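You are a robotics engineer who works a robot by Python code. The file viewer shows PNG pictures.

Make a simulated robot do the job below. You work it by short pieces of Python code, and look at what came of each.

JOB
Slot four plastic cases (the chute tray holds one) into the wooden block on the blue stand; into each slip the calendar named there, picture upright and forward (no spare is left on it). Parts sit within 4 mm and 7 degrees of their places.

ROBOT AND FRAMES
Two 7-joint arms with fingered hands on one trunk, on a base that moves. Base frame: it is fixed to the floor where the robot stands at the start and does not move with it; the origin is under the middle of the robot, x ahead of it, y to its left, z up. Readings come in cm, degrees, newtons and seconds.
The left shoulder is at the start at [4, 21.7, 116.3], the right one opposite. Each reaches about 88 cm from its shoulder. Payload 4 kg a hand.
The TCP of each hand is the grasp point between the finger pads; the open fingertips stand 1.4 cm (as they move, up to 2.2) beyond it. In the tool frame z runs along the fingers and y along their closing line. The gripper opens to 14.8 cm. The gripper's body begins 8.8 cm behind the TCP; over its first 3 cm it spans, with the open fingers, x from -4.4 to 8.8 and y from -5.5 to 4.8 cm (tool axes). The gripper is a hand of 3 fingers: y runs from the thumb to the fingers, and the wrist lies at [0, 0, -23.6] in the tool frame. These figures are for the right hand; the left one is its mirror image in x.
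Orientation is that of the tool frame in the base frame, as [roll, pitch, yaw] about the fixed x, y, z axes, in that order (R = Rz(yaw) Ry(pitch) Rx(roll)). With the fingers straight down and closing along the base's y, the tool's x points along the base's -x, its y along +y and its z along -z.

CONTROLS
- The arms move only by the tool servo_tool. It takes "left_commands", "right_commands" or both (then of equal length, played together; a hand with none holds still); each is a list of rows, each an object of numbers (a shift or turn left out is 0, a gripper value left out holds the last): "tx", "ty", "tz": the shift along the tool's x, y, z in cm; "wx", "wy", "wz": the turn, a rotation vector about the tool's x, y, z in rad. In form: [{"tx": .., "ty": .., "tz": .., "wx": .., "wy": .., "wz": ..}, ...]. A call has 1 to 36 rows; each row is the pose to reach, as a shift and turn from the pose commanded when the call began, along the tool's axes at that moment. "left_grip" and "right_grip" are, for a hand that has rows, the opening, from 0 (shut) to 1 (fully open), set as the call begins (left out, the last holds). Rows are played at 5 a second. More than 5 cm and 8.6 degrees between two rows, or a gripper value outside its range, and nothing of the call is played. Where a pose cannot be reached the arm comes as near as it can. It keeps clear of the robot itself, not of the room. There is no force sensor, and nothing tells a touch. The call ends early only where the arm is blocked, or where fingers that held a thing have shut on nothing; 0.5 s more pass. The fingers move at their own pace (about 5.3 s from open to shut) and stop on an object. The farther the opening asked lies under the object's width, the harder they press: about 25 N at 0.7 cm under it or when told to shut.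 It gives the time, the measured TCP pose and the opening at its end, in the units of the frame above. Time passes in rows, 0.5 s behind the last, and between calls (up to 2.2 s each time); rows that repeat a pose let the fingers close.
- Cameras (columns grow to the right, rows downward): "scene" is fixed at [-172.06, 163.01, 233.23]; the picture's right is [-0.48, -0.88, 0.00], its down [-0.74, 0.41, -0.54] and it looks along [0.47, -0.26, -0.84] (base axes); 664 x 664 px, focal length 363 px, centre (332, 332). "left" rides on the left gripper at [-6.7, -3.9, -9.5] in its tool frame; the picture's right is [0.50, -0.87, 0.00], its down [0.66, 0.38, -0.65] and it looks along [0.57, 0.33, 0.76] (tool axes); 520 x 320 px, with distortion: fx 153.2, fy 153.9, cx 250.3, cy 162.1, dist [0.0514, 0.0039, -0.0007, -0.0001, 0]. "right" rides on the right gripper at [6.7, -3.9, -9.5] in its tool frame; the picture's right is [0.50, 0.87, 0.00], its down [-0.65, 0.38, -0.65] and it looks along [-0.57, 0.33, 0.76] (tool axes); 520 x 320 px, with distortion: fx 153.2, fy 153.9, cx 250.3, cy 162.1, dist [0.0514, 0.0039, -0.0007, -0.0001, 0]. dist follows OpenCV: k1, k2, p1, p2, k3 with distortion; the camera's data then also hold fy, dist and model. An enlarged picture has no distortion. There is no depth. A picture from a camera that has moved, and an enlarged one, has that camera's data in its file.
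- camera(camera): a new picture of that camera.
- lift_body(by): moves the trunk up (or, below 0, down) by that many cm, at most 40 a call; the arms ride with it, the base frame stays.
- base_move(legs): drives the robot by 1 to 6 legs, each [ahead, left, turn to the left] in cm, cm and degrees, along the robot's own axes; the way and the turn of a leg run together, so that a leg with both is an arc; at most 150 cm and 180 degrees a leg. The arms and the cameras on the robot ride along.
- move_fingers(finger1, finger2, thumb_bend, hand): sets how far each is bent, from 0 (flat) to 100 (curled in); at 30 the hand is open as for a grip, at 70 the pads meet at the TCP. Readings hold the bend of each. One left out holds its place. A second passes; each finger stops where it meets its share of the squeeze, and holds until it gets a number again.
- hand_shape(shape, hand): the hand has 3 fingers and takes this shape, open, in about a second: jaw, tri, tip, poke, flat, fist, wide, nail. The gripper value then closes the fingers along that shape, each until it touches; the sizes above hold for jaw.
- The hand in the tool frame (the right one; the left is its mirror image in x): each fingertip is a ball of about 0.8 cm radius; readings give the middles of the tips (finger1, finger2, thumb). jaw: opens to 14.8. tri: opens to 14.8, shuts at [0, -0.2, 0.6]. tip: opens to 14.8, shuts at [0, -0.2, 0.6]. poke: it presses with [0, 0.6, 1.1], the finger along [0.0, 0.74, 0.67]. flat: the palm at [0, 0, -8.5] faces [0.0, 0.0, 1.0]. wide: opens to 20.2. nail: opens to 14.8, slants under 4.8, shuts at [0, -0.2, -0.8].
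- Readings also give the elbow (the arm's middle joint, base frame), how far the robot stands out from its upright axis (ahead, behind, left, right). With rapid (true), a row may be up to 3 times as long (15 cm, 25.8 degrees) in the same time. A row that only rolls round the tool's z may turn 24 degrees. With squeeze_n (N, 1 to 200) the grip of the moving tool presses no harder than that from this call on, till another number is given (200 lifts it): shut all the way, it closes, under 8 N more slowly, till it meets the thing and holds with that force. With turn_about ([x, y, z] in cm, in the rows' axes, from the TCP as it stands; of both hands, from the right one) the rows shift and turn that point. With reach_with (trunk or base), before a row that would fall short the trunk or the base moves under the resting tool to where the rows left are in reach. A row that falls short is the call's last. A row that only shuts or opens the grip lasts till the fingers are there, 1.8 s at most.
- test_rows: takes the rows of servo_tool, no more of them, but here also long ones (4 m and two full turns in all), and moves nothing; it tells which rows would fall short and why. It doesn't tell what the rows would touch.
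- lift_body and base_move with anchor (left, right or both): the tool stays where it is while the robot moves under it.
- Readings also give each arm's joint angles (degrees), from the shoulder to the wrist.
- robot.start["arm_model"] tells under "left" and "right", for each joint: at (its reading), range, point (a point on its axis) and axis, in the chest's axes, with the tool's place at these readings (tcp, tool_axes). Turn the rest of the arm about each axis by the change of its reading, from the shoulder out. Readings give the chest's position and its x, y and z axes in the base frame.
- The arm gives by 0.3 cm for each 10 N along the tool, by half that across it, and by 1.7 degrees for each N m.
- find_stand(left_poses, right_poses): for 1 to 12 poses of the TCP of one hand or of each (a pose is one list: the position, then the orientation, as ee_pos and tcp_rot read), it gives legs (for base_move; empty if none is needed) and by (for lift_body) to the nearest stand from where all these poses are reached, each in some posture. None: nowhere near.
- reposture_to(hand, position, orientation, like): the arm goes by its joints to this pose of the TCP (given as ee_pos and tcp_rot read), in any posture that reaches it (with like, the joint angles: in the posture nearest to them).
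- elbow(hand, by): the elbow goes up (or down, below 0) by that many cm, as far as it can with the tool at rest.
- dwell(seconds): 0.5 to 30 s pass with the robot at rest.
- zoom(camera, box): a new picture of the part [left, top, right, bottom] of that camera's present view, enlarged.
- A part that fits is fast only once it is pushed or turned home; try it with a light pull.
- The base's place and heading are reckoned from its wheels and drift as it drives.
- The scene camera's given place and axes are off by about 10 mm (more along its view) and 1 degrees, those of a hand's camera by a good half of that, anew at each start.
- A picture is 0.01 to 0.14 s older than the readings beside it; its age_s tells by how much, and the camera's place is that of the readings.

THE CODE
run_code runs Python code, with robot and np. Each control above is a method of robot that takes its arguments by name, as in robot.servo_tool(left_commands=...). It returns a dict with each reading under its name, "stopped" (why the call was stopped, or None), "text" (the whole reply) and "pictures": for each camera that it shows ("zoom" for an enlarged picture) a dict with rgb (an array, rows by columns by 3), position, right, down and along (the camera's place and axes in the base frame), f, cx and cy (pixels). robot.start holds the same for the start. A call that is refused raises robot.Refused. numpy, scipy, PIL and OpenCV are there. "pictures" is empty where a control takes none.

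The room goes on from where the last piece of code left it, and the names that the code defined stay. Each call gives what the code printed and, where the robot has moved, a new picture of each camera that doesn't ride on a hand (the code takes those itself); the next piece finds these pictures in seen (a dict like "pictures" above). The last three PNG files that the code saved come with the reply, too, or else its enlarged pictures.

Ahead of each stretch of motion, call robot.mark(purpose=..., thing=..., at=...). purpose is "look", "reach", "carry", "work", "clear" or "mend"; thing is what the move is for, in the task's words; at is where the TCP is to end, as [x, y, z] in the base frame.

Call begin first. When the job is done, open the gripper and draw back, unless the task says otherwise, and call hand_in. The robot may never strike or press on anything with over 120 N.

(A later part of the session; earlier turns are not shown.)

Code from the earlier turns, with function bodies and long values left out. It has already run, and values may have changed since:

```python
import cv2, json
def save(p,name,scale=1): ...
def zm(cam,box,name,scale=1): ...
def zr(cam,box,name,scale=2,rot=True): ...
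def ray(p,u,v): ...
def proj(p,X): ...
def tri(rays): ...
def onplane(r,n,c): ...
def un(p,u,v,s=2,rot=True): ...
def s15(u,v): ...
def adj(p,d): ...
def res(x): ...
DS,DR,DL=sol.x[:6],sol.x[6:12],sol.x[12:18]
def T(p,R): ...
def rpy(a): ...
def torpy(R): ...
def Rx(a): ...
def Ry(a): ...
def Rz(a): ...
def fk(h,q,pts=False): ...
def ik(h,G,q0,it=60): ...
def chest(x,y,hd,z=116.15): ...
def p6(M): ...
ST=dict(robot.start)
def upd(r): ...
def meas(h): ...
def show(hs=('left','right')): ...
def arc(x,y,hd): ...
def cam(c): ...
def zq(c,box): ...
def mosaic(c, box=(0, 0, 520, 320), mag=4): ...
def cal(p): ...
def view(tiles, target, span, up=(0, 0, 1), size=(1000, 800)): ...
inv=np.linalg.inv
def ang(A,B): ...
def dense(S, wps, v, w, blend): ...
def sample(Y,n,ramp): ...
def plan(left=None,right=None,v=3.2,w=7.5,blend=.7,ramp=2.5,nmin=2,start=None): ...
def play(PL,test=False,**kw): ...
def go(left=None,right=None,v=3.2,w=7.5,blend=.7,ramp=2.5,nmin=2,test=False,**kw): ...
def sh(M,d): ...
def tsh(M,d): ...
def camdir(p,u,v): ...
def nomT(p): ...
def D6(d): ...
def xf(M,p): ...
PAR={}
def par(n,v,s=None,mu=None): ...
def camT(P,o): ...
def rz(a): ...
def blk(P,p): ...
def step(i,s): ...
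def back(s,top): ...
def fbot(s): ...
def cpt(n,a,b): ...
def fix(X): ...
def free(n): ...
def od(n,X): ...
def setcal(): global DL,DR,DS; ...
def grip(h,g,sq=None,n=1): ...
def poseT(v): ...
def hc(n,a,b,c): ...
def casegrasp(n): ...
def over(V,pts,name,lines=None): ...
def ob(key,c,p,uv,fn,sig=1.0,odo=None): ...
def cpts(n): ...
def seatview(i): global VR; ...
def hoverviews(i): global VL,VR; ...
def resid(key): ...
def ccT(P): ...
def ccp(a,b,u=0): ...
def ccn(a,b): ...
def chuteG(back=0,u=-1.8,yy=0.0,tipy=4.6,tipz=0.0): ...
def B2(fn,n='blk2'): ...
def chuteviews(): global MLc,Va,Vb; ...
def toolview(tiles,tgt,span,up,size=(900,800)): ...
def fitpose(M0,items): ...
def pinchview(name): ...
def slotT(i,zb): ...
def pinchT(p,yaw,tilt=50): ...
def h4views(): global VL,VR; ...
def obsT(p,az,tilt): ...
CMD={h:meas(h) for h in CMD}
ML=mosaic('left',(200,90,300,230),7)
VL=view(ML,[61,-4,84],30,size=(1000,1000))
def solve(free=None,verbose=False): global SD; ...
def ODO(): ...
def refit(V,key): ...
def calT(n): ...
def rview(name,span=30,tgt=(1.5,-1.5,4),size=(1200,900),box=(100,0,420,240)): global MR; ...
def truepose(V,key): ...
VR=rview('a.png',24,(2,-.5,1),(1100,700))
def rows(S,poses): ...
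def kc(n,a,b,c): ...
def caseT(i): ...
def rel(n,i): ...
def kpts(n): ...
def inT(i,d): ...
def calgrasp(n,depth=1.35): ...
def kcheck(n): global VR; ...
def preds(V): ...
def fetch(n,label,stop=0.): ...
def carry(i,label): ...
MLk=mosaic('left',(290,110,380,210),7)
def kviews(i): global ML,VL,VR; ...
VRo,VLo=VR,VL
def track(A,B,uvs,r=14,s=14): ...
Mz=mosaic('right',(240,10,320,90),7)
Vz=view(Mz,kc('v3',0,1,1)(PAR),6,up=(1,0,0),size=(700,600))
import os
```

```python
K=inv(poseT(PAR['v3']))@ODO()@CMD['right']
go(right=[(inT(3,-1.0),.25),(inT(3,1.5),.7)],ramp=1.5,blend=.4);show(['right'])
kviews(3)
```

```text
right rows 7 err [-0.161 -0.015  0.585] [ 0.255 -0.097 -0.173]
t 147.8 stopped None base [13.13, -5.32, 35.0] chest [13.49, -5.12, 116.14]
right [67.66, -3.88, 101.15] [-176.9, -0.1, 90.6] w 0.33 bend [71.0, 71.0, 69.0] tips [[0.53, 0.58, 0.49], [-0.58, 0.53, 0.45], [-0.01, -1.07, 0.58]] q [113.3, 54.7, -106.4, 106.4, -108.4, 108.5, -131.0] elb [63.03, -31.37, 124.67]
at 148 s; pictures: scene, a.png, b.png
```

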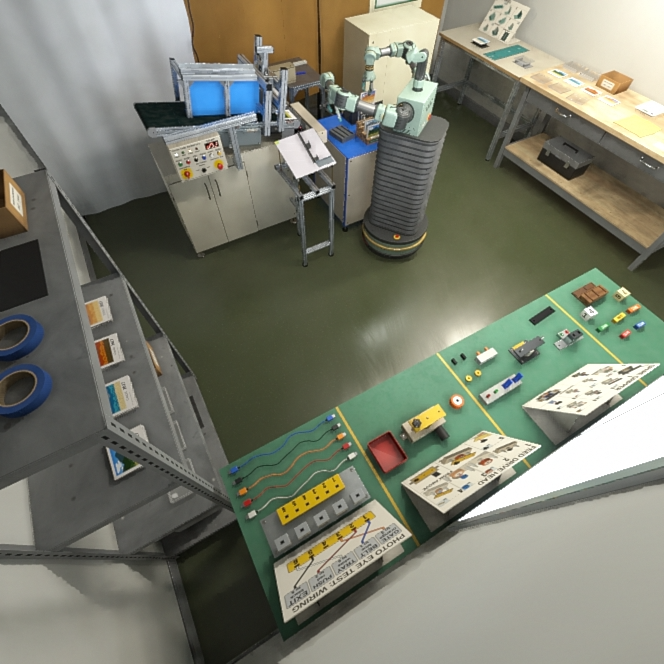

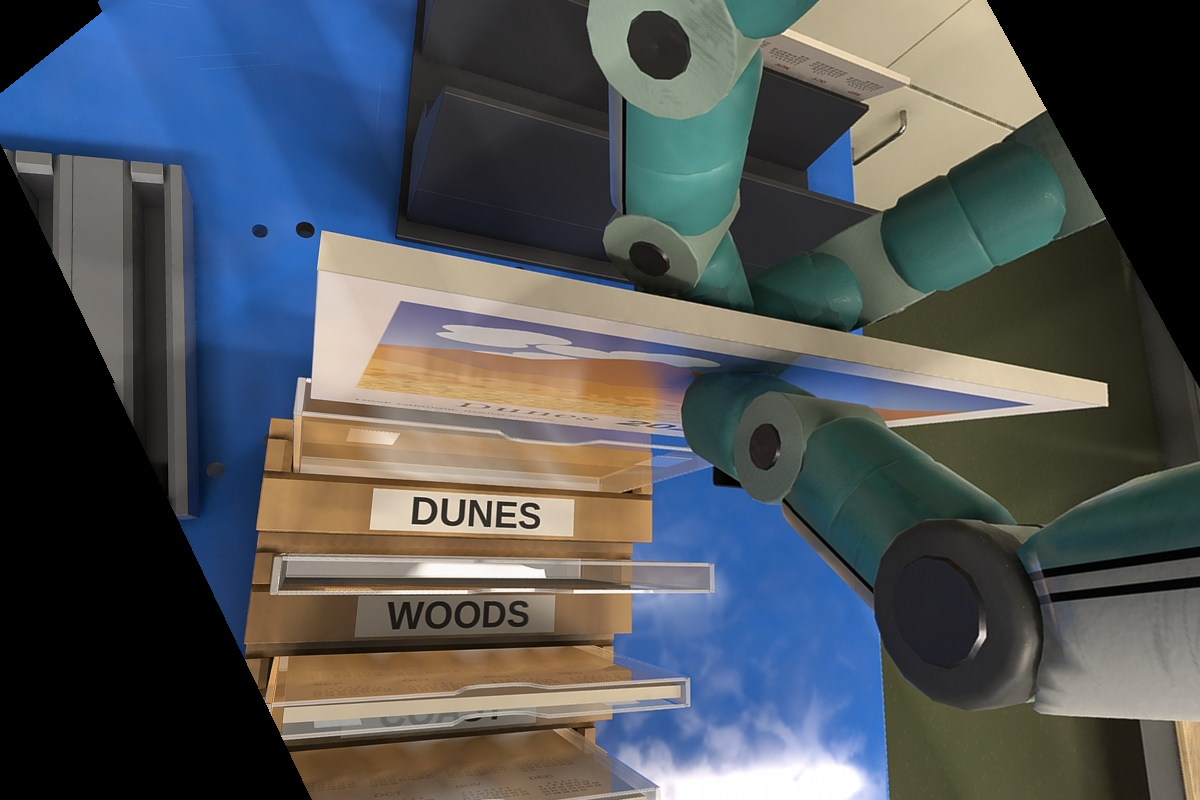

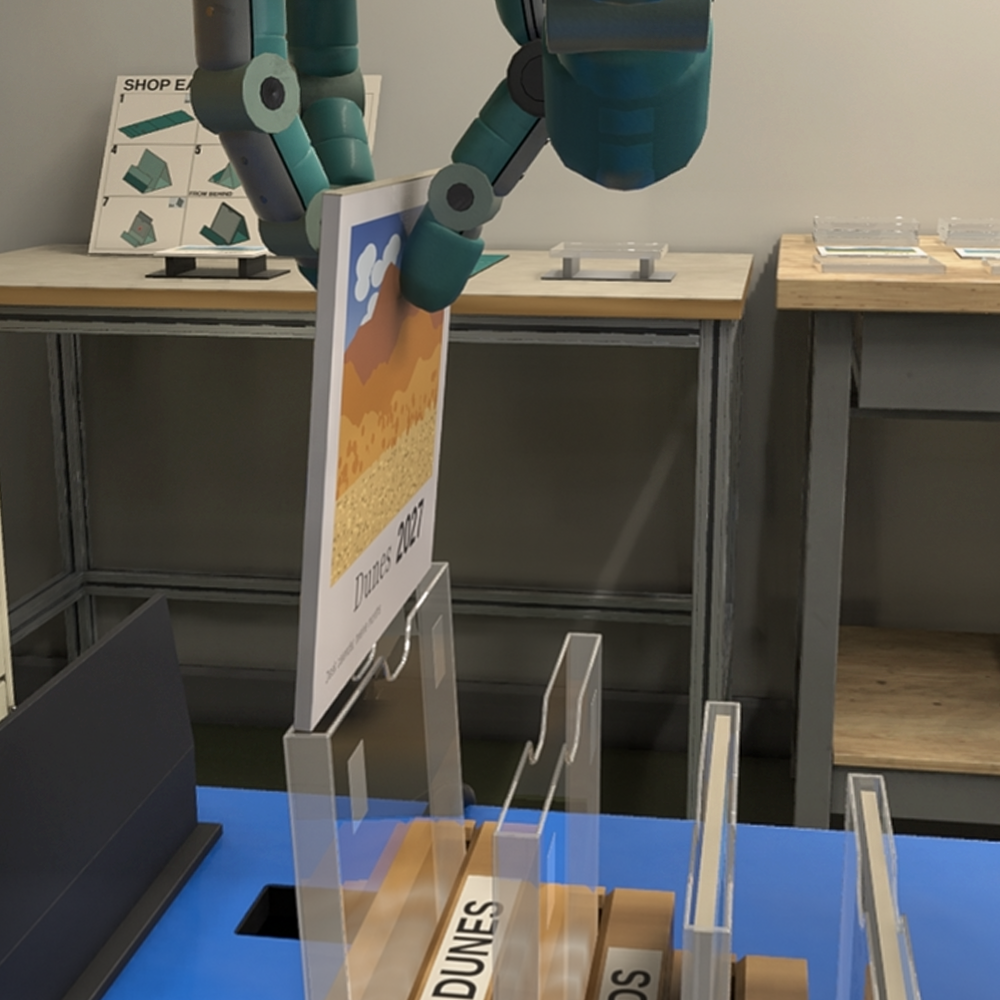

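```python
par('v3b',[67.2,-4.2,103,0,-3,.5]);par('t3b',[67.8,-4.2,91.3,0,3,.5])
for uv,fn in [((321,231),kc('v3b',1,1,0)),((317,269),kc('v3b',-1,1,0)),((1107,383),kc('v3b',1,-1,0)),((1110,406),kc('v3b',-1,-1,0)),((311,398),kc('v3b',-1,1,1)),((299,377),hc('t3b',1,1,0)),((293,414),hc('t3b',-1,1,0)),((275,553),hc('t2',1,1,0)),((270,593),hc('t2',-1,1,0)),((714,563),hc('t2',1,-1,0)),((715,593),hc('t2',-1,-1,0)),((690,677),hc('u1c',1,-1,0)),((691,707),hc('u1c',-1,-1,0)),((256,531),B2(step(3,1))),((652,541),B2(step(3,-1))),((245,644),B2(step(2,1))),((631,632),B2(step(2,-1))),((272,419),B2(back(1,1))),((911,83),free('k4R'))]: ob('R25','right',VR,uv,fn,1.,'odo2')
for uv,fn in [((324,193),kc('v3b',1,1,0)),((341,195),kc('v3b',-1,1,0)),((293,726),kc('v3b',1,1,1)),((311,731),kc('v3b',-1,1,1)),((431,566),kc('v3b',-1,-1,1)),((847,774),hc('t0',1,-1,0)),((883,776),hc('t0',-1,-1,0)),((683,930),hc('u1c',1,1,0)),((730,933),hc('u1c',-1,1,0)),((705,702),hc('u1c',1,-1,0)),((493,836),hc('t2',1,1,0)),((540,838),hc('t2',-1,1,0)),((567,632),hc('t2',1,-1,0)),((601,634),hc('t2',-1,-1,0)),((284,736),hc('t3b',1,1,0)),((329,735),hc('t3b',-1,1,0)),((448,563),hc('t3b',-1,-1,0)),((673,893),B2(step(2,-1))),((806,961),B2(step(1,-1)))]: ob('L25','left',VL,uv,fn,1.,'odo2')
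solve();resid('R25');resid('L25')
for k in ['v3b','t3b','n_R24','n_R25']: print(k,PAR[k],SD[k].round(2))
print(xf(inv(poseT(PAR['t3b'])),[kc('v3b',0,b,1)(PAR) for b in (1,-1)]));rel('v3b',3)
Mt=truepose(VR,'R25');D=inv(Mt)@poseT(PAR['v3b']);print('in hand now',D[:3,3],torpy(D),xf(D,[0,0,-11.78]))
Mt0=truepose(VRo,'R24');D=inv(Mt0)@poseT(PAR['v3']);print('in hand before',D[:3,3],torpy(D),xf(D,[0,0,-11.78]));print(Mt0[:3,3],torpy(Mt0),Mt[:3,3],torpy(Mt))
Mz=mosaic('left',(255,160,285,195),14)
save(view(Mz,[67.6,-2,91.3],7,size=(900,900)),'b.png')
Mz=mosaic('right',(220,10,320,140),7);save(view(Mz,[67.6,-2.5,91.3],15,up=(1,0,0),size=(1400,400)),'a.png')
```

```text
R25 [0.4, 0.3, 0.6, 0.5, 0.1, 0.5, 0.6, 2.9, 1.7, 0.2, 0.4, 0.0, 0.6, 1.9, 0.1, 1.0, 0.7, 0.8, 0.8]
L25 [1.2, 1.9, 2.0, 0.5, 0.4, 0.5, 0.3, 0.3, 0.2, 0.3, 1.0, 0.3, 1.0, 0.7, 0.3, 0.1, 0.0, 0.3, 0.8]
v3b [ 67.003  -4.22  103.06   -0.007  -4.834   0.421] [0.05 0.06 0.05 0.12 0.12 0.12]
t3b [67.817 -4.217 91.303  0.223  4.738  0.596] [0.05 0.05 0.04 0.17 1.83 0.17]
n_R24 [-0.05   0.027  0.115  0.008  0.021  0.095] [0.06 0.05 0.04 0.09 0.08 0.08]
n_R25 [-0.109 -0.056 -0.045  0.199  0.091 -0.013] [0.06 0.05 0.05 0.09 0.09 0.08]
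[[ 0.198  6.806  0.008]
 [ 0.153 -6.813  0.07 ]]
in case frame [[-0.087  6.814 11.765]
 [-0.108 -6.805 11.771]
 [ 0.786  6.808  0.023]
 [ 0.765 -6.811  0.028]]
in hand now [ 0.142 -0.623 -1.901] [179.667   7.981  89.985] [0.074 1.012 9.764]
in hand before [ 0.313 -0.498 -1.004] [-179.898    3.749   89.951] [ 0.334  0.273 10.751]
[ 67.529  -4.476 103.469] [-178.463   -0.044   90.415] [ 67.522  -4.348 101.127] [-176.854   -0.306   90.434]
at 148 s; pictures: b.png, a.png
```

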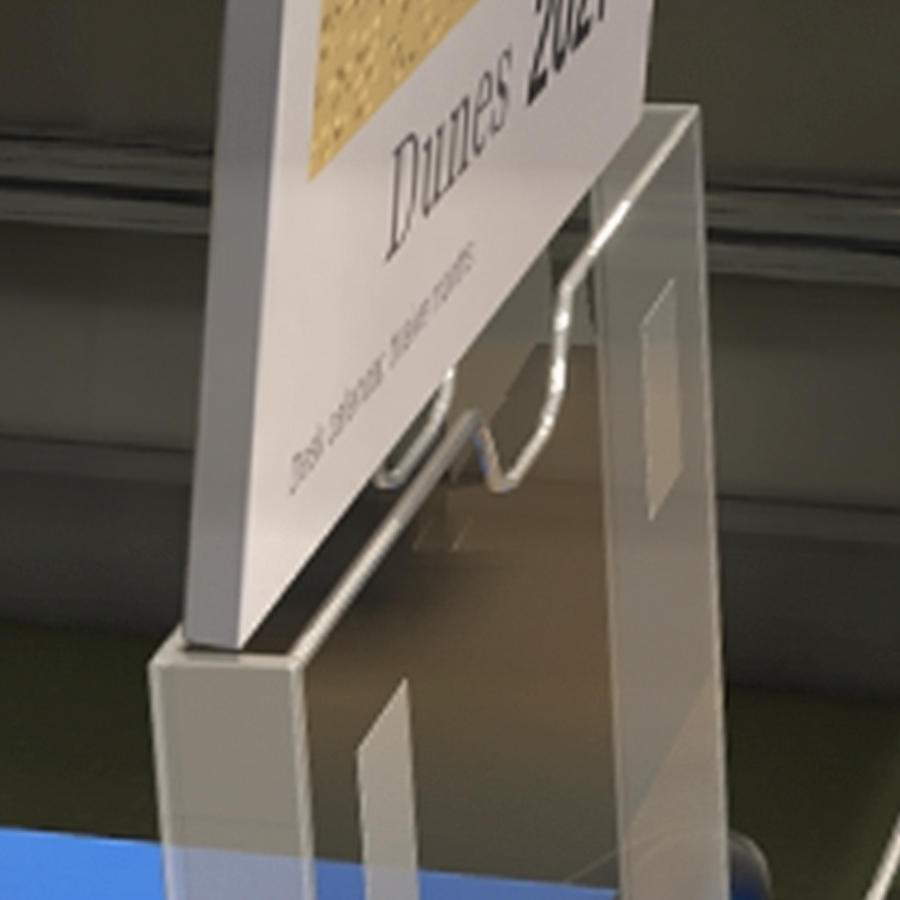

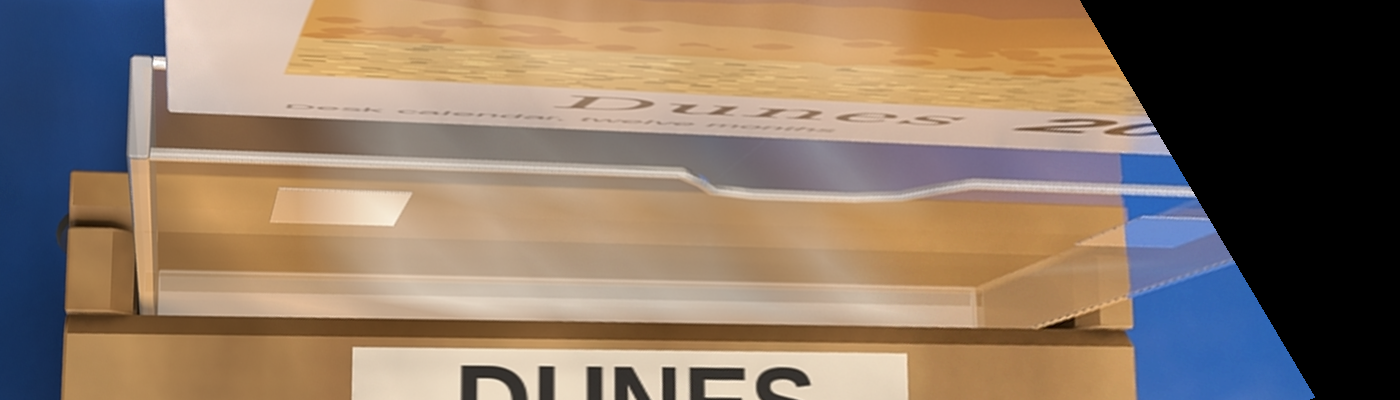

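```python
S=CMD['right'];G=sh(S,[-.2,0,1.25])
robot.mark(purpose='mend',thing='Dunes calendar caught on the rim of its case',at=G[:3,3].tolist())
go(right=[(G,.5)],ramp=1.5);show(['right'])
kviews(3)
```

```text
right rows 5 err [-0.041 -0.025  0.145] [ 0.056 -0.1   -0.073]
t 149.1 stopped None base [13.13, -5.33, 35.0] chest [13.56, -5.04, 116.06]
right [67.58, -3.89, 101.96] [-176.9, 0.1, 90.7] w 0.31 bend [71.0, 71.0, 69.0] tips [[0.53, 0.58, 0.49], [-0.58, 0.53, 0.45], [-0.01, -1.07, 0.58]] q [114.4, 54.5, -106.4, 106.2, -108.0, 109.7, -131.6] elb [62.77, -31.53, 125.21]
at 149 s; pictures: scene, a.png, b.png
```

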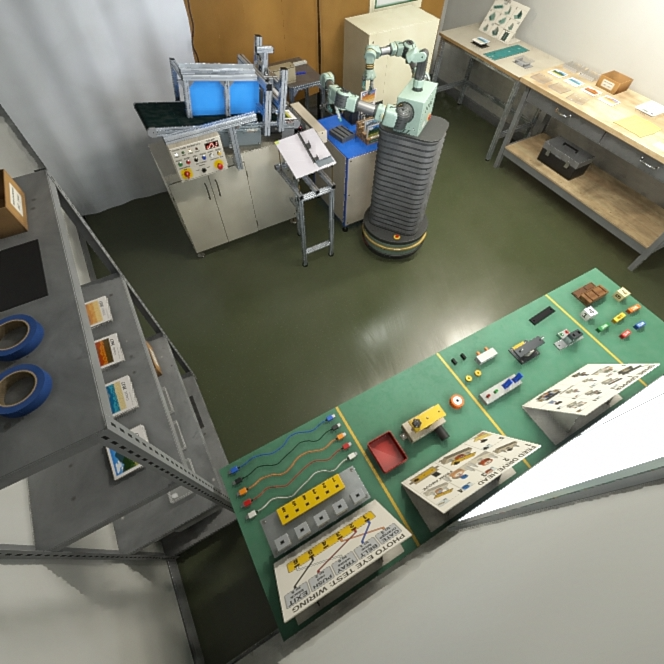

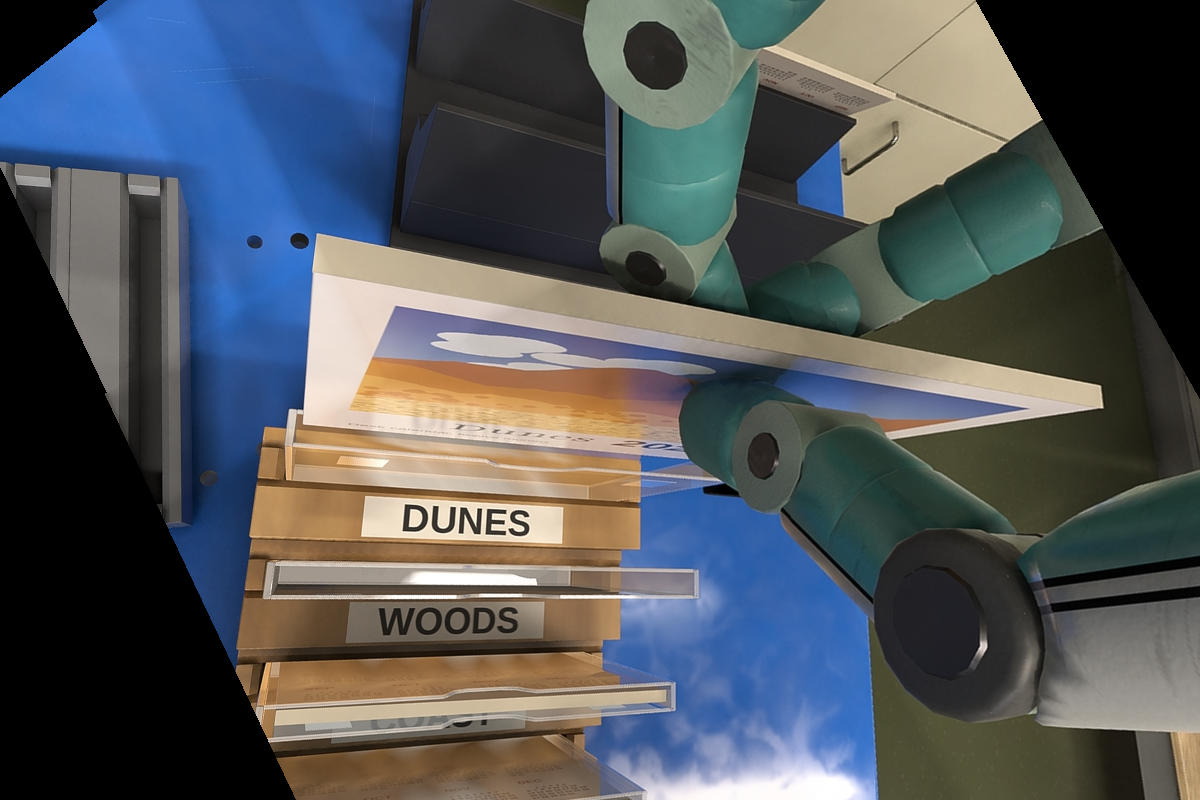

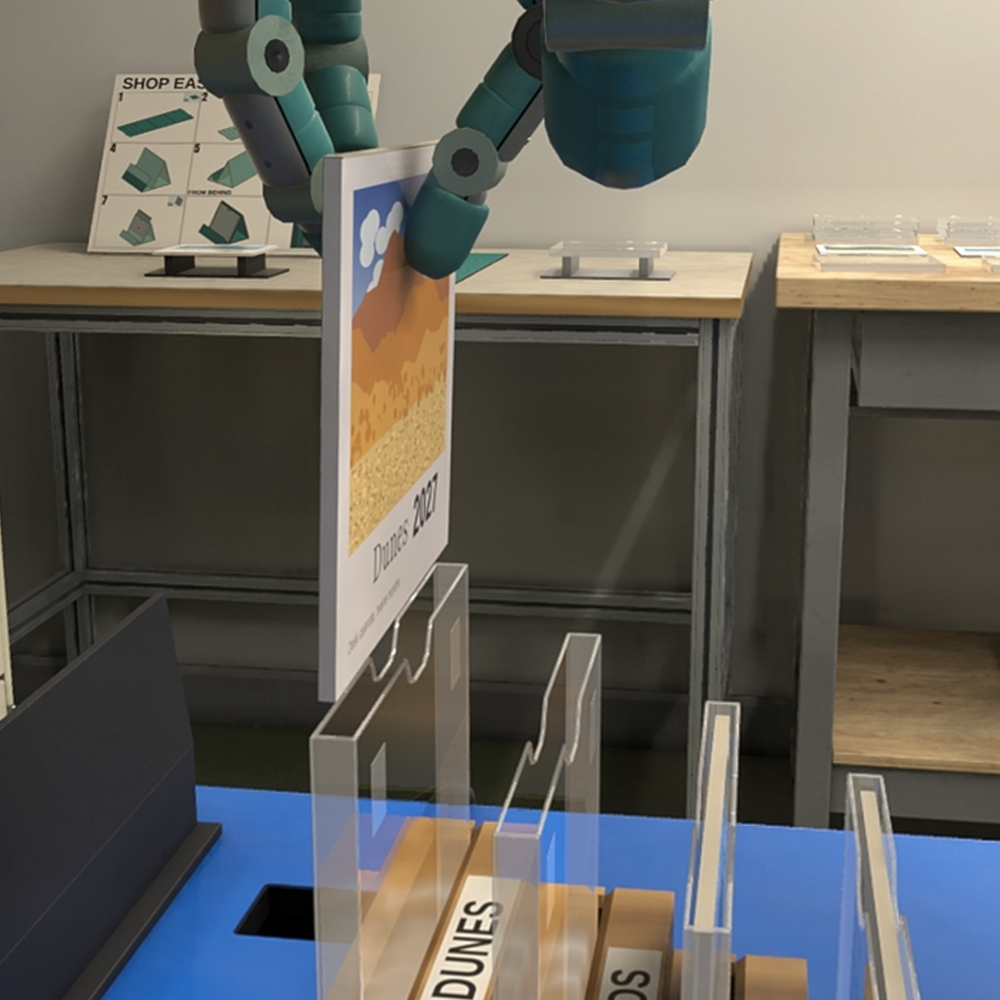

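```python
VRo,VLo=VR,VL
par('v3c',[67.2,-4.2,103.8,0,-2,.5]);par('t3c',PAR['t3'].copy())
for uv,fn in [((316,233),kc('v3c',1,1,0)),((312,272),kc('v3c',-1,1,0)),((1101,386),kc('v3c',1,-1,0)),((1104,408),kc('v3c',-1,-1,0)),((303,423),kc('v3c',-1,1,1)),((289,409),hc('t3c',1,1,0)),((284,446),hc('t3c',-1,1,0)),((268,560),hc('t2',1,1,0)),((263,598),hc('t2',-1,1,0)),((698,569),hc('t2',1,-1,0)),((699,599),hc('t2',-1,-1,0)),((675,681),hc('u1c',1,-1,0)),((676,711),hc('u1c',-1,-1,0)),((249,538),B2(step(3,1))),((640,549),B2(step(3,-1))),((237,649),B2(step(2,1))),((620,639),B2(step(2,-1))),((264,427),B2(back(1,1))),((897,98),free('k4R'))]: ob('R26','right',VR,uv,fn,1.,'odo2')
for uv,fn in [((324,156),kc('v3c',1,1,0)),((341,157),kc('v3c',-1,1,0)),((318,700),kc('v3c',1,1,1)),((336,703),kc('v3c',-1,1,1)),((448,545),kc('v3c',-1,-1,1)),((847,774),hc('t0',1,-1,0)),((883,776),hc('t0',-1,-1,0)),((683,930),hc('u1c',1,1,0)),((730,933),hc('u1c',-1,1,0)),((705,702),hc('u1c',1,-1,0)),((493,836),hc('t2',1,1,0)),((540,838),hc('t2',-1,1,0)),((567,632),hc('t2',1,-1,0)),((601,634),hc('t2',-1,-1,0)),((309,738),hc('t3c',1,1,0)),((355,739),hc('t3c',-1,1,0)),((467,565),hc('t3c',-1,-1,0)),((673,893),B2(step(2,-1))),((806,961),B2(step(1,-1)))]: ob('L26','left',VL,uv,fn,1.,'odo2')
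solve();e=max(resid('R26'),resid('L26'))
for k in ['v3c','t3c','t3']: print(k,PAR[k])
rel('v3c',3)
kviews(3);track(VLo,VL,[(341,157),(336,703),(355,739)])
f=xf(inv(poseT(PAR['t3c'])),[kc('v3c',0,b,1)(PAR) for b in (1,-1)]);print(f)
assert e<2.6
d=-f.mean(0);d[2]=-.25
robot.mark(purpose='carry',thing='Dunes calendar into its case',at=(CMD['right'][:3,3]+[d[0],d[1],-9.5]).tolist())
go(right=[(sh(CMD['right'],d),.2)],ramp=1);show(['right'])
def mouth(i):
    c=xf(inv(ODO()),caseT(i)[:3,3]);L=cam('left');uv=proj(adj(L,DL),c+[0,2,0])[0]
    Mz=mosaic('left',(uv[0]-16,uv[1]-16,uv[0]+16,uv[1]+16),14)
    save(view(Mz,c+[0,2,0],7,size=(800,800)),'b.png')
    Mz=mosaic('right',(220,10,320,140),7);save(view(Mz,c+[0,1.5,0],15,up=(1,0,0),size=(1400,400)),'a.png')
mouth(3)
```

```text
R26 [0.9, 1.0, 0.2, 0.5, 1.2, 0.5, 0.4, 1.5, 1.2, 0.9, 0.5, 0.7, 0.2, 2.0, 0.7, 0.6, 0.5, 0.5, 0.5]
L26 [1.4, 1.9, 0.9, 0.7, 1.6, 0.6, 0.2, 0.2, 0.3, 0.1, 0.7, 0.5, 1.0, 0.5, 0.5, 0.2, 0.0, 0.4, 0.5]
v3c [ 67.005  -4.225 103.794  -0.062  -2.105   0.662]
t3c [67.225 -4.221 91.28   0.162  2.083  0.603]
t3 [67.223 -4.223 91.293 -0.058 -0.118  0.503]
in case frame [[-0.117  6.809 12.494]
 [-0.079 -6.81  12.511]
 [ 0.202  6.796  0.716]
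 [ 0.24  -6.823  0.733]]
[(0, 0, 1.0), (0, 0, 1.0), (0, 0, 1.0)]
[[ 0.179  6.795  0.717]
 [ 0.192 -6.824  0.777]]
right rows 3 err [-0.055  0.12   0.165] [-0.044 -0.101 -0.073]
t 150.0 stopped None base [13.13, -5.33, 35.0] chest [13.58, -5.04, 116.06]
right [67.38, -3.73, 101.73] [-176.9, 0.2, 90.7] w 0.31 bend [71.0, 71.0, 69.0] tips [[0.53, 0.58, 0.49], [-0.58, 0.53, 0.45], [-0.01, -1.07, 0.58]] q [114.1, 54.5, -106.3, 106.7, -108.1, 109.4, -131.0] elb [62.8, -31.21, 125.05]
at 150 s; pictures: scene, b.png, a.png
```

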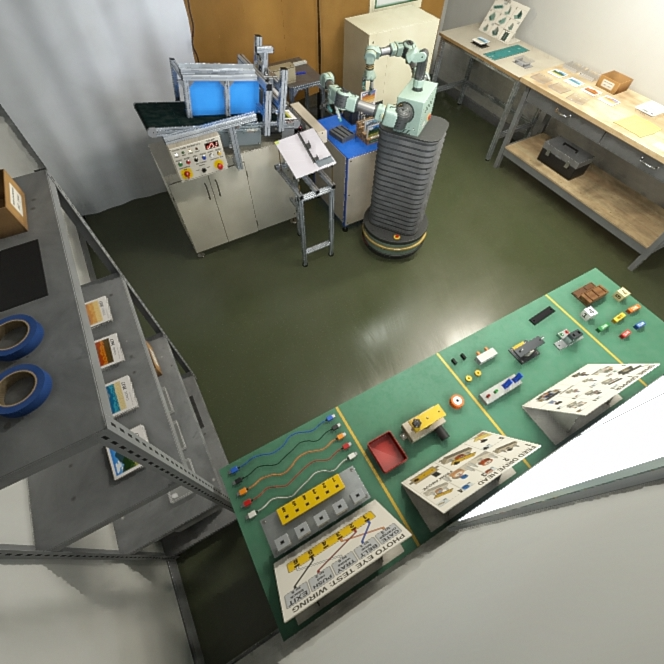

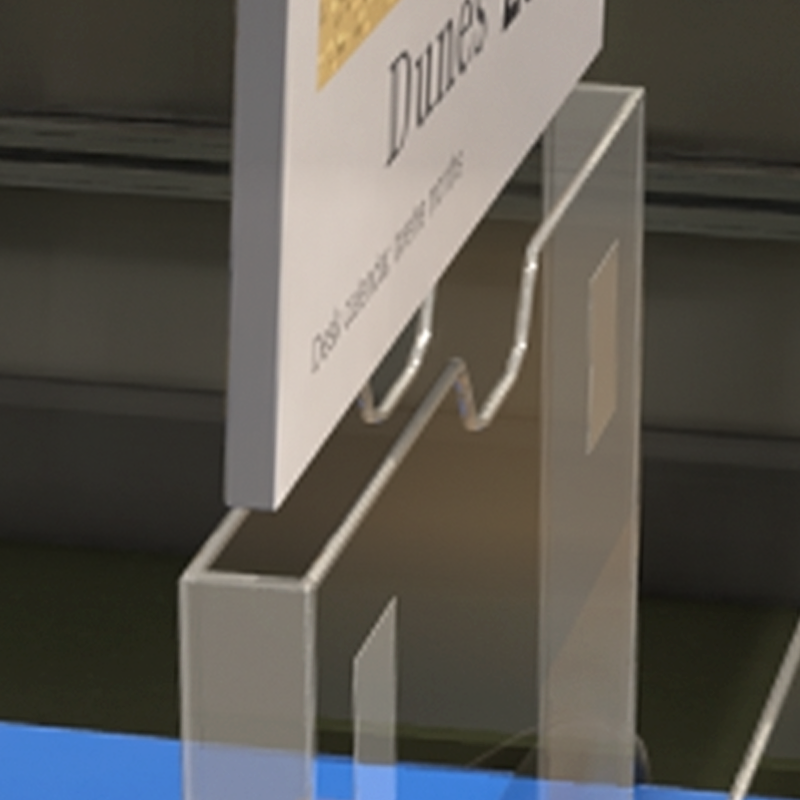

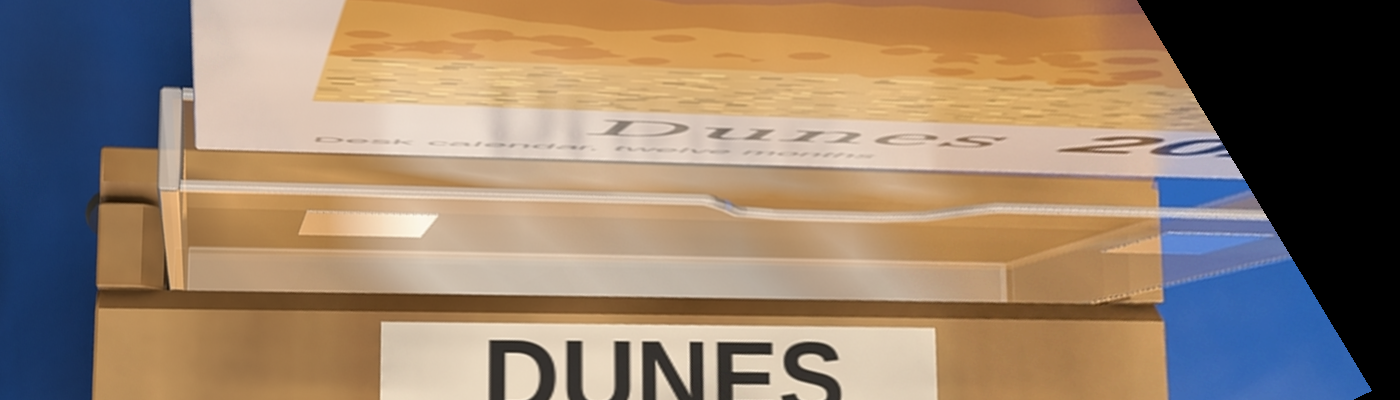

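```python
go(right=[(sh(CMD['right'],[-.03,0,-1.5]),.5)],ramp=1);show(['right'])
mouth(3)
```

```text
right rows 5 err [-0.185 -0.07   0.075] [ 0.056 -0.1   -0.073]
t 151.4 stopped None base [13.13, -5.32, 35.0] chest [13.58, -5.04, 116.06]
right [67.22, -3.92, 100.14] [-176.9, 0.1, 90.7] w 0.31 bend [71.0, 71.0, 69.0] tips [[0.53, 0.58, 0.49], [-0.58, 0.53, 0.45], [-0.01, -1.07, 0.58]] q [112.2, 55.0, -106.3, 107.6, -108.8, 107.5, -129.6] elb [62.95, -31.55, 124.43]
at 151 s; pictures: scene, b.png, a.png
```

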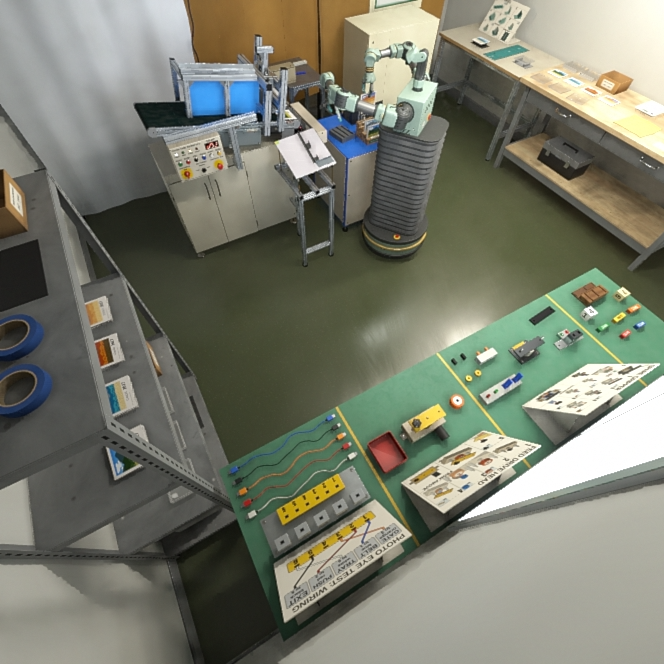

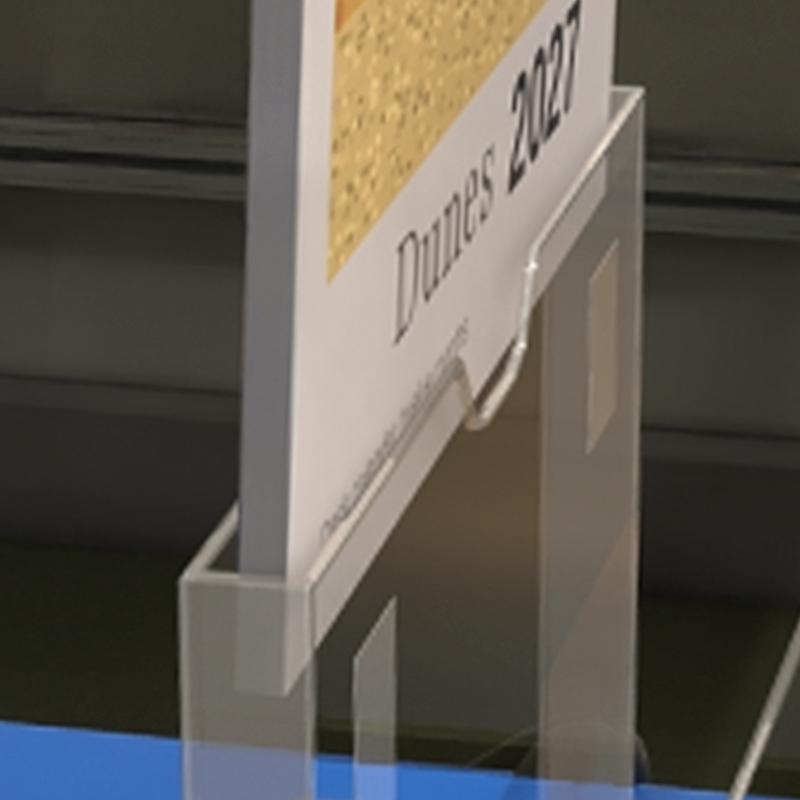

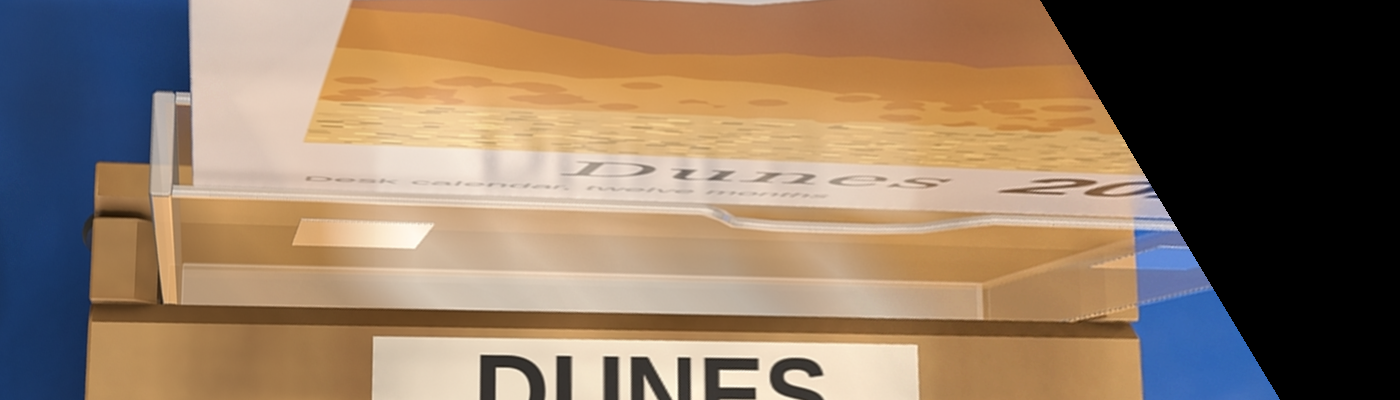

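```python
S=CMD['right']
go(right=[(sh(S,[.3,0,-3]),1.3),(sh(S,[.42,0,-7.8]),1.5)],ramp=2);show(['right'])
robot.mark(purpose='clear',thing='Dunes calendar',at=CMD['right'][:3,3].tolist())
grip('right',.19)
kviews(3)
print([PAR[k] for k in ('k4L','k4R')])
```

```text
right rows 8 err [-0.135  0.03   0.245] [-0.047  0.099 -0.173]
t 153.6 stopped None base [13.13, -5.33, 35.0] chest [13.58, -5.04, 116.06]
right [67.69, -3.82, 92.51] [-176.7, 0.2, 90.6] w 0.31 bend [71.0, 71.0, 69.0] tips [[0.48, 0.34, 0.53], [-0.58, 0.53, 0.45], [0.05, -0.96, 0.69]] q [102.3, 55.4, -107.1, 108.2, -112.4, 98.0, -124.8] elb [63.71, -31.16, 119.99]
grip err [-0.135  0.05   0.275] [-0.046 -0.001 -0.073]
t 155.0 stopped None base [13.13, -5.33, 35.0] chest [13.58, -5.04, 116.06]
right [67.69, -3.8, 92.54] [-176.8, 0.2, 90.7] w 2.75 bend [63.0, 63.0, 63.0] tips [[1.89, 1.05, 0.57], [-1.92, 1.12, 0.58], [0.07, -2.21, 0.58]] q [102.3, 55.4, -107.1, 108.2, -112.4, 97.9, -124.8] elb [63.71, -31.16, 119.99]
[array([ 94.026, -16.518,  83.773]), array([ 94.339, -30.369,  83.669])]
at 155 s; pictures: scene, a.png, b.png
```

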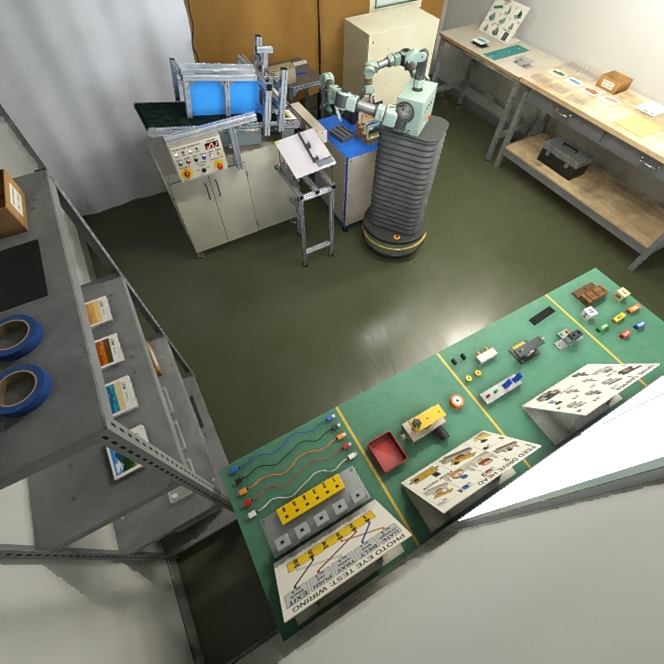

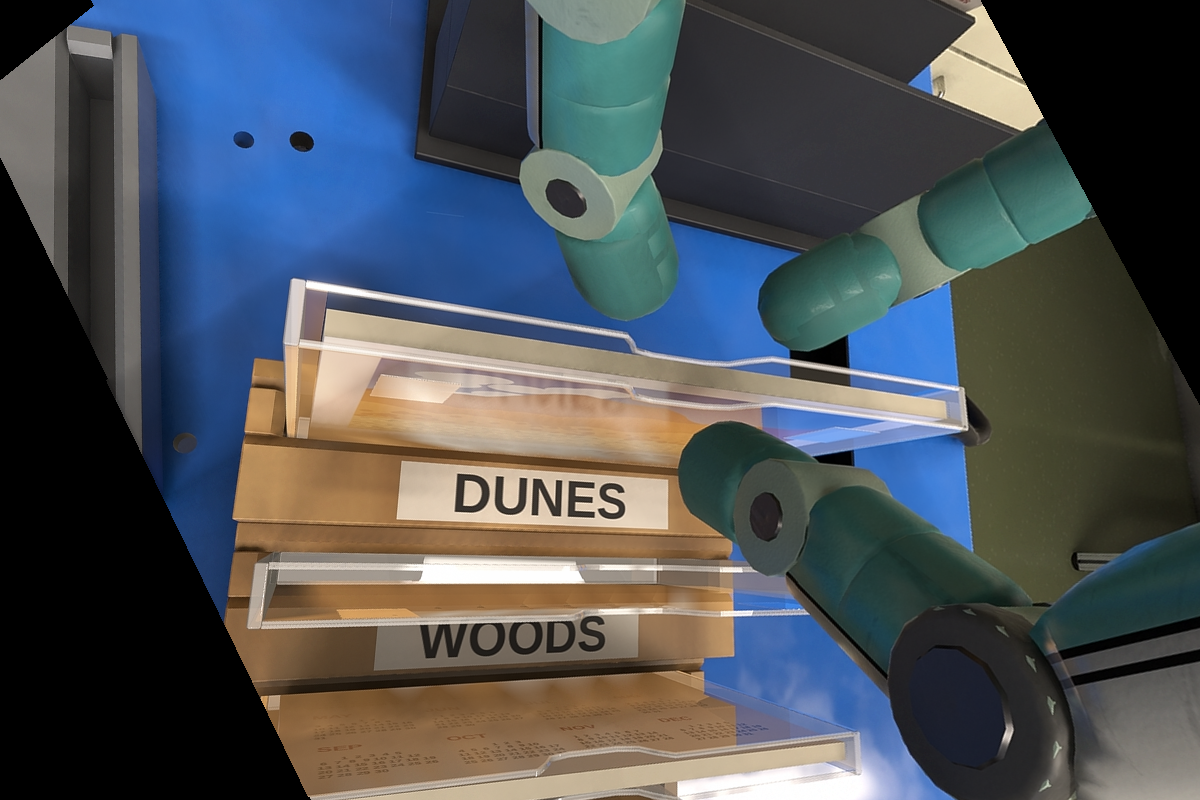

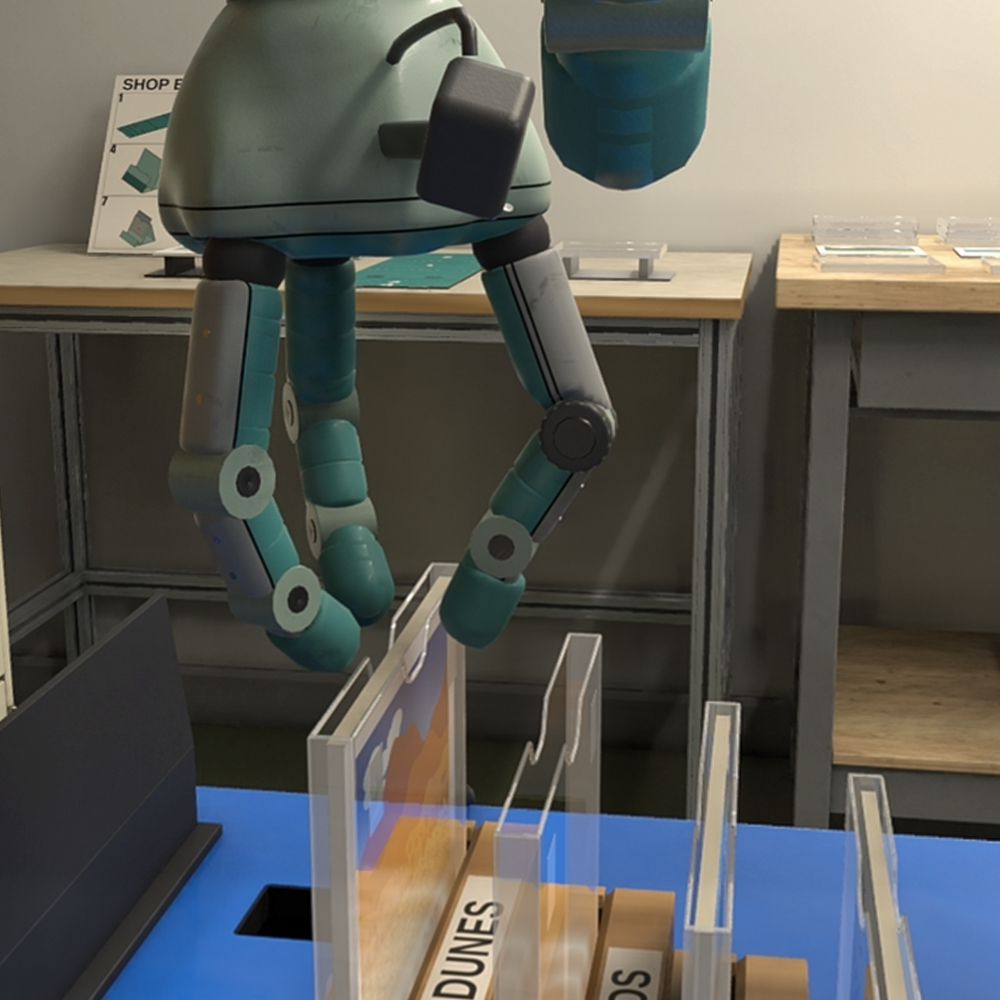

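```python
PAR['k4R']=np.array([94.2,-30.12,83.77])
G=fetch('k4','last calendar in the black rack');kcheck('k4')
```

```text
30 every row is in reach
right fingertips at the last pose, as now bent (base frame): [[93.5, -24.7, 82.1], [93.4, -20.9, 82.1], [96.6, -22.7, 83.3]]
right rows 30 err [-0.096 -0.134  0.435] [-0.302  0.095  0.038]
t 161.6 stopped None base [13.13, -5.33, 35.0] chest [13.83, -5.06, 116.24]
right [94.32, -22.83, 83.27] [-160.1, -0.3, -89.0] w 2.75 bend [63.0, 62.0, 63.0] tips [[1.89, 1.05, 0.57], [-1.92, 1.12, 0.58], [0.07, -2.21, 0.58]] q [75.3, 63.6, -87.3, 63.9, -124.2, 72.2, 18.4] elb [61.69, -36.41, 111.74]
calendar in tool [-0.131 -0.253 -0.515] [-179.731    0.1    -89.861]
at 162 s; pictures: scene, a.png
```

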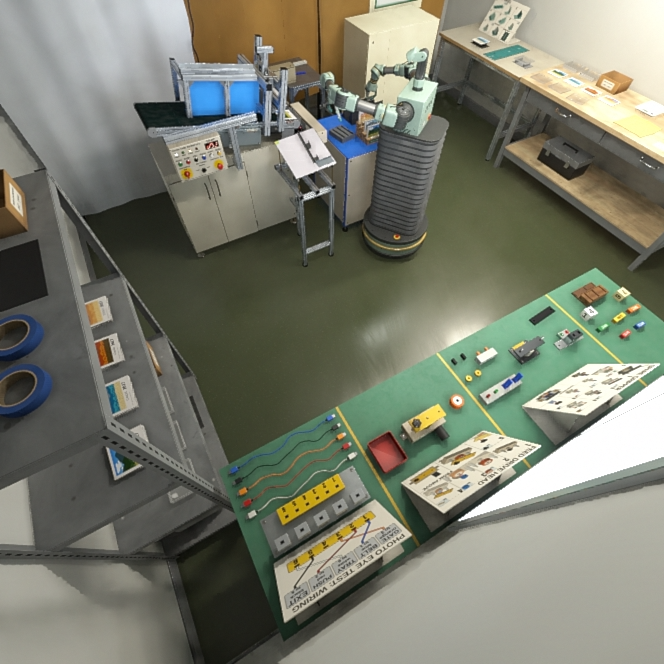

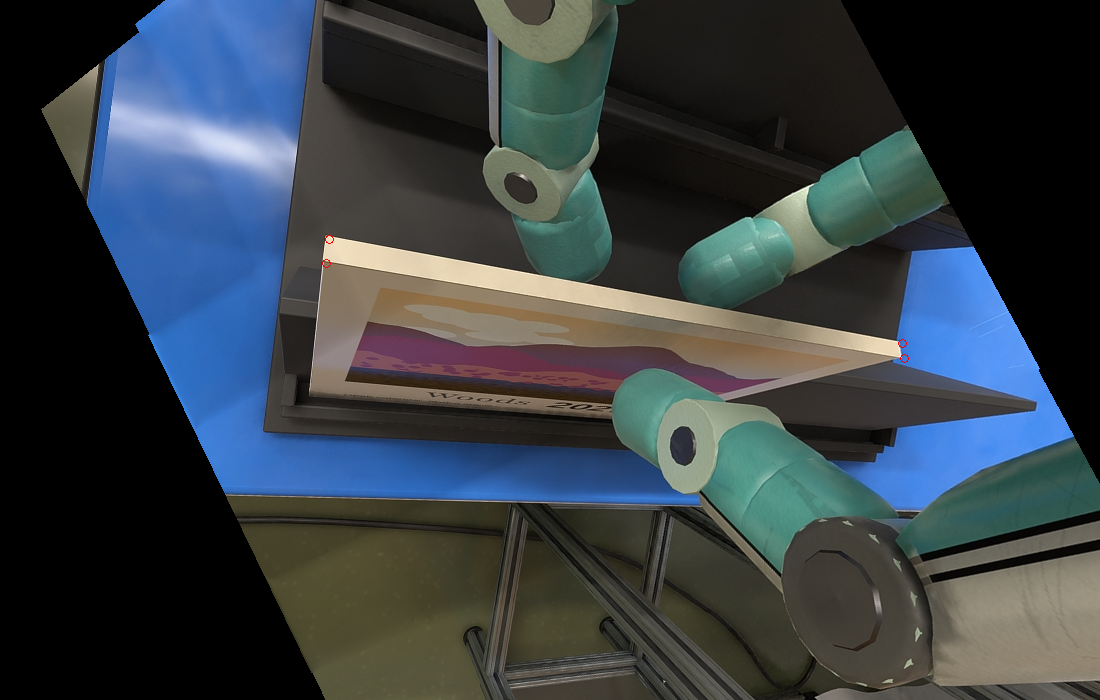

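```python
G=tsh(CMD['right'],[0,.08,.3])
play({'right':[G]*7},right_grip=0.0,squeeze_n=16);show(['right'])
assert .2<ST['right_grip_width']<.8
carry(2,'Woods')
kviews(2);preds(VR);preds(VL)
```

```text
right rows 7 err [-0.153 -0.224  0.344] [-0.3   -0.006  0.238]
t 163.6 stopped None base [13.13, -5.33, 35.0] chest [13.86, -5.06, 116.24]
right [94.29, -22.92, 82.87] [-160.0, -0.3, -88.8] w 0.43 bend [71.0, 71.0, 67.0] tips [[0.5, 0.36, 0.51], [-0.67, 0.39, 0.51], [0.05, -1.17, 0.56]] q [74.9, 63.4, -87.3, 63.7, -124.1, 71.8, 18.6] elb [61.49, -36.1, 111.69]
30 every row is in reach
right fingertips at the last pose, as now bent (base frame): [[63.9, -3.3, 101.2], [63.9, -4.4, 101.2], [62.4, -3.8, 101.2]]
[[73.6, -3.9, 94.2], [63.6, -13.1, 94.2]]
[[71.7, -2.5, 94.1], [63.1, -13.0, 94.1]]
[[69.8, -1.2, 94.0], [62.7, -12.9, 94.0]]
[[67.8, -0.1, 93.9], [62.5, -12.6, 93.9]]
[[66.0, 1.0, 93.5], [62.4, -12.2, 93.5]]
[[64.4, 1.8, 92.2], [62.6, -11.7, 92.2]]
[[63.3, 2.4, 90.9], [63.0, -11.2, 90.9]]
[[63.0, 2.5, 90.5], [63.1, -11.1, 90.5]]
right rows 30 err [-0.245 -0.077  0.14 ] [-0.015  0.1   -0.027]
t 170.0 stopped None base [13.13, -5.33, 35.0] chest [13.58, -5.04, 116.19]
right [63.5, -3.86, 101.64] [-178.3, 0.0, 90.7] w 0.44 bend [71.0, 71.0, 67.0] tips [[0.5, 0.36, 0.51], [-0.67, 0.39, 0.51], [0.01, -1.08, 0.48]] q [112.9, 55.7, -102.5, 116.2, -109.5, 109.5, -122.2] elb [62.37, -31.9, 124.81]
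[(0, 1, 1, 256, 710), (0, 1, -1, 654, 685), (0, -1, 1, 251, 746), (0, -1, -1, 654, 713), (1, 1, 1, 272, 572), (1, 1, -1, 677, 576), (1, -1, 1, 267, 607), (1, -1, -1, 677, 603), (2, 1, 1, 289, 427), (2, 1, -1, 702, 462), (2, -1, 1, 284, 461), (2, -1, -1, 703, 489), (3, 1, 1, 310, 273), (3, 1, -1, 731, 346), (3, -1, 1, 305, 307), (3, -1, -1, 732, 373)]
[(0, 1, 1, 727, 929), (0, 1, -1, 693, 682), (0, -1, 1, 773, 931), (0, -1, -1, 727, 683), (1, 1, 1, 536, 844), (1, 1, -1, 554, 618), (1, -1, 1, 583, 845), (1, -1, -1, 587, 619), (2, 1, 1, 347, 756), (2, 1, -1, 415, 553), (2, -1, 1, 393, 757), (2, -1, -1, 449, 554), (3, 1, 1, 158, 666), (3, 1, -1, 280, 486), (3, -1, 1, 205, 667), (3, -1, -1, 314, 487)]
at 170 s; pictures: scene, a.png, b.png
```

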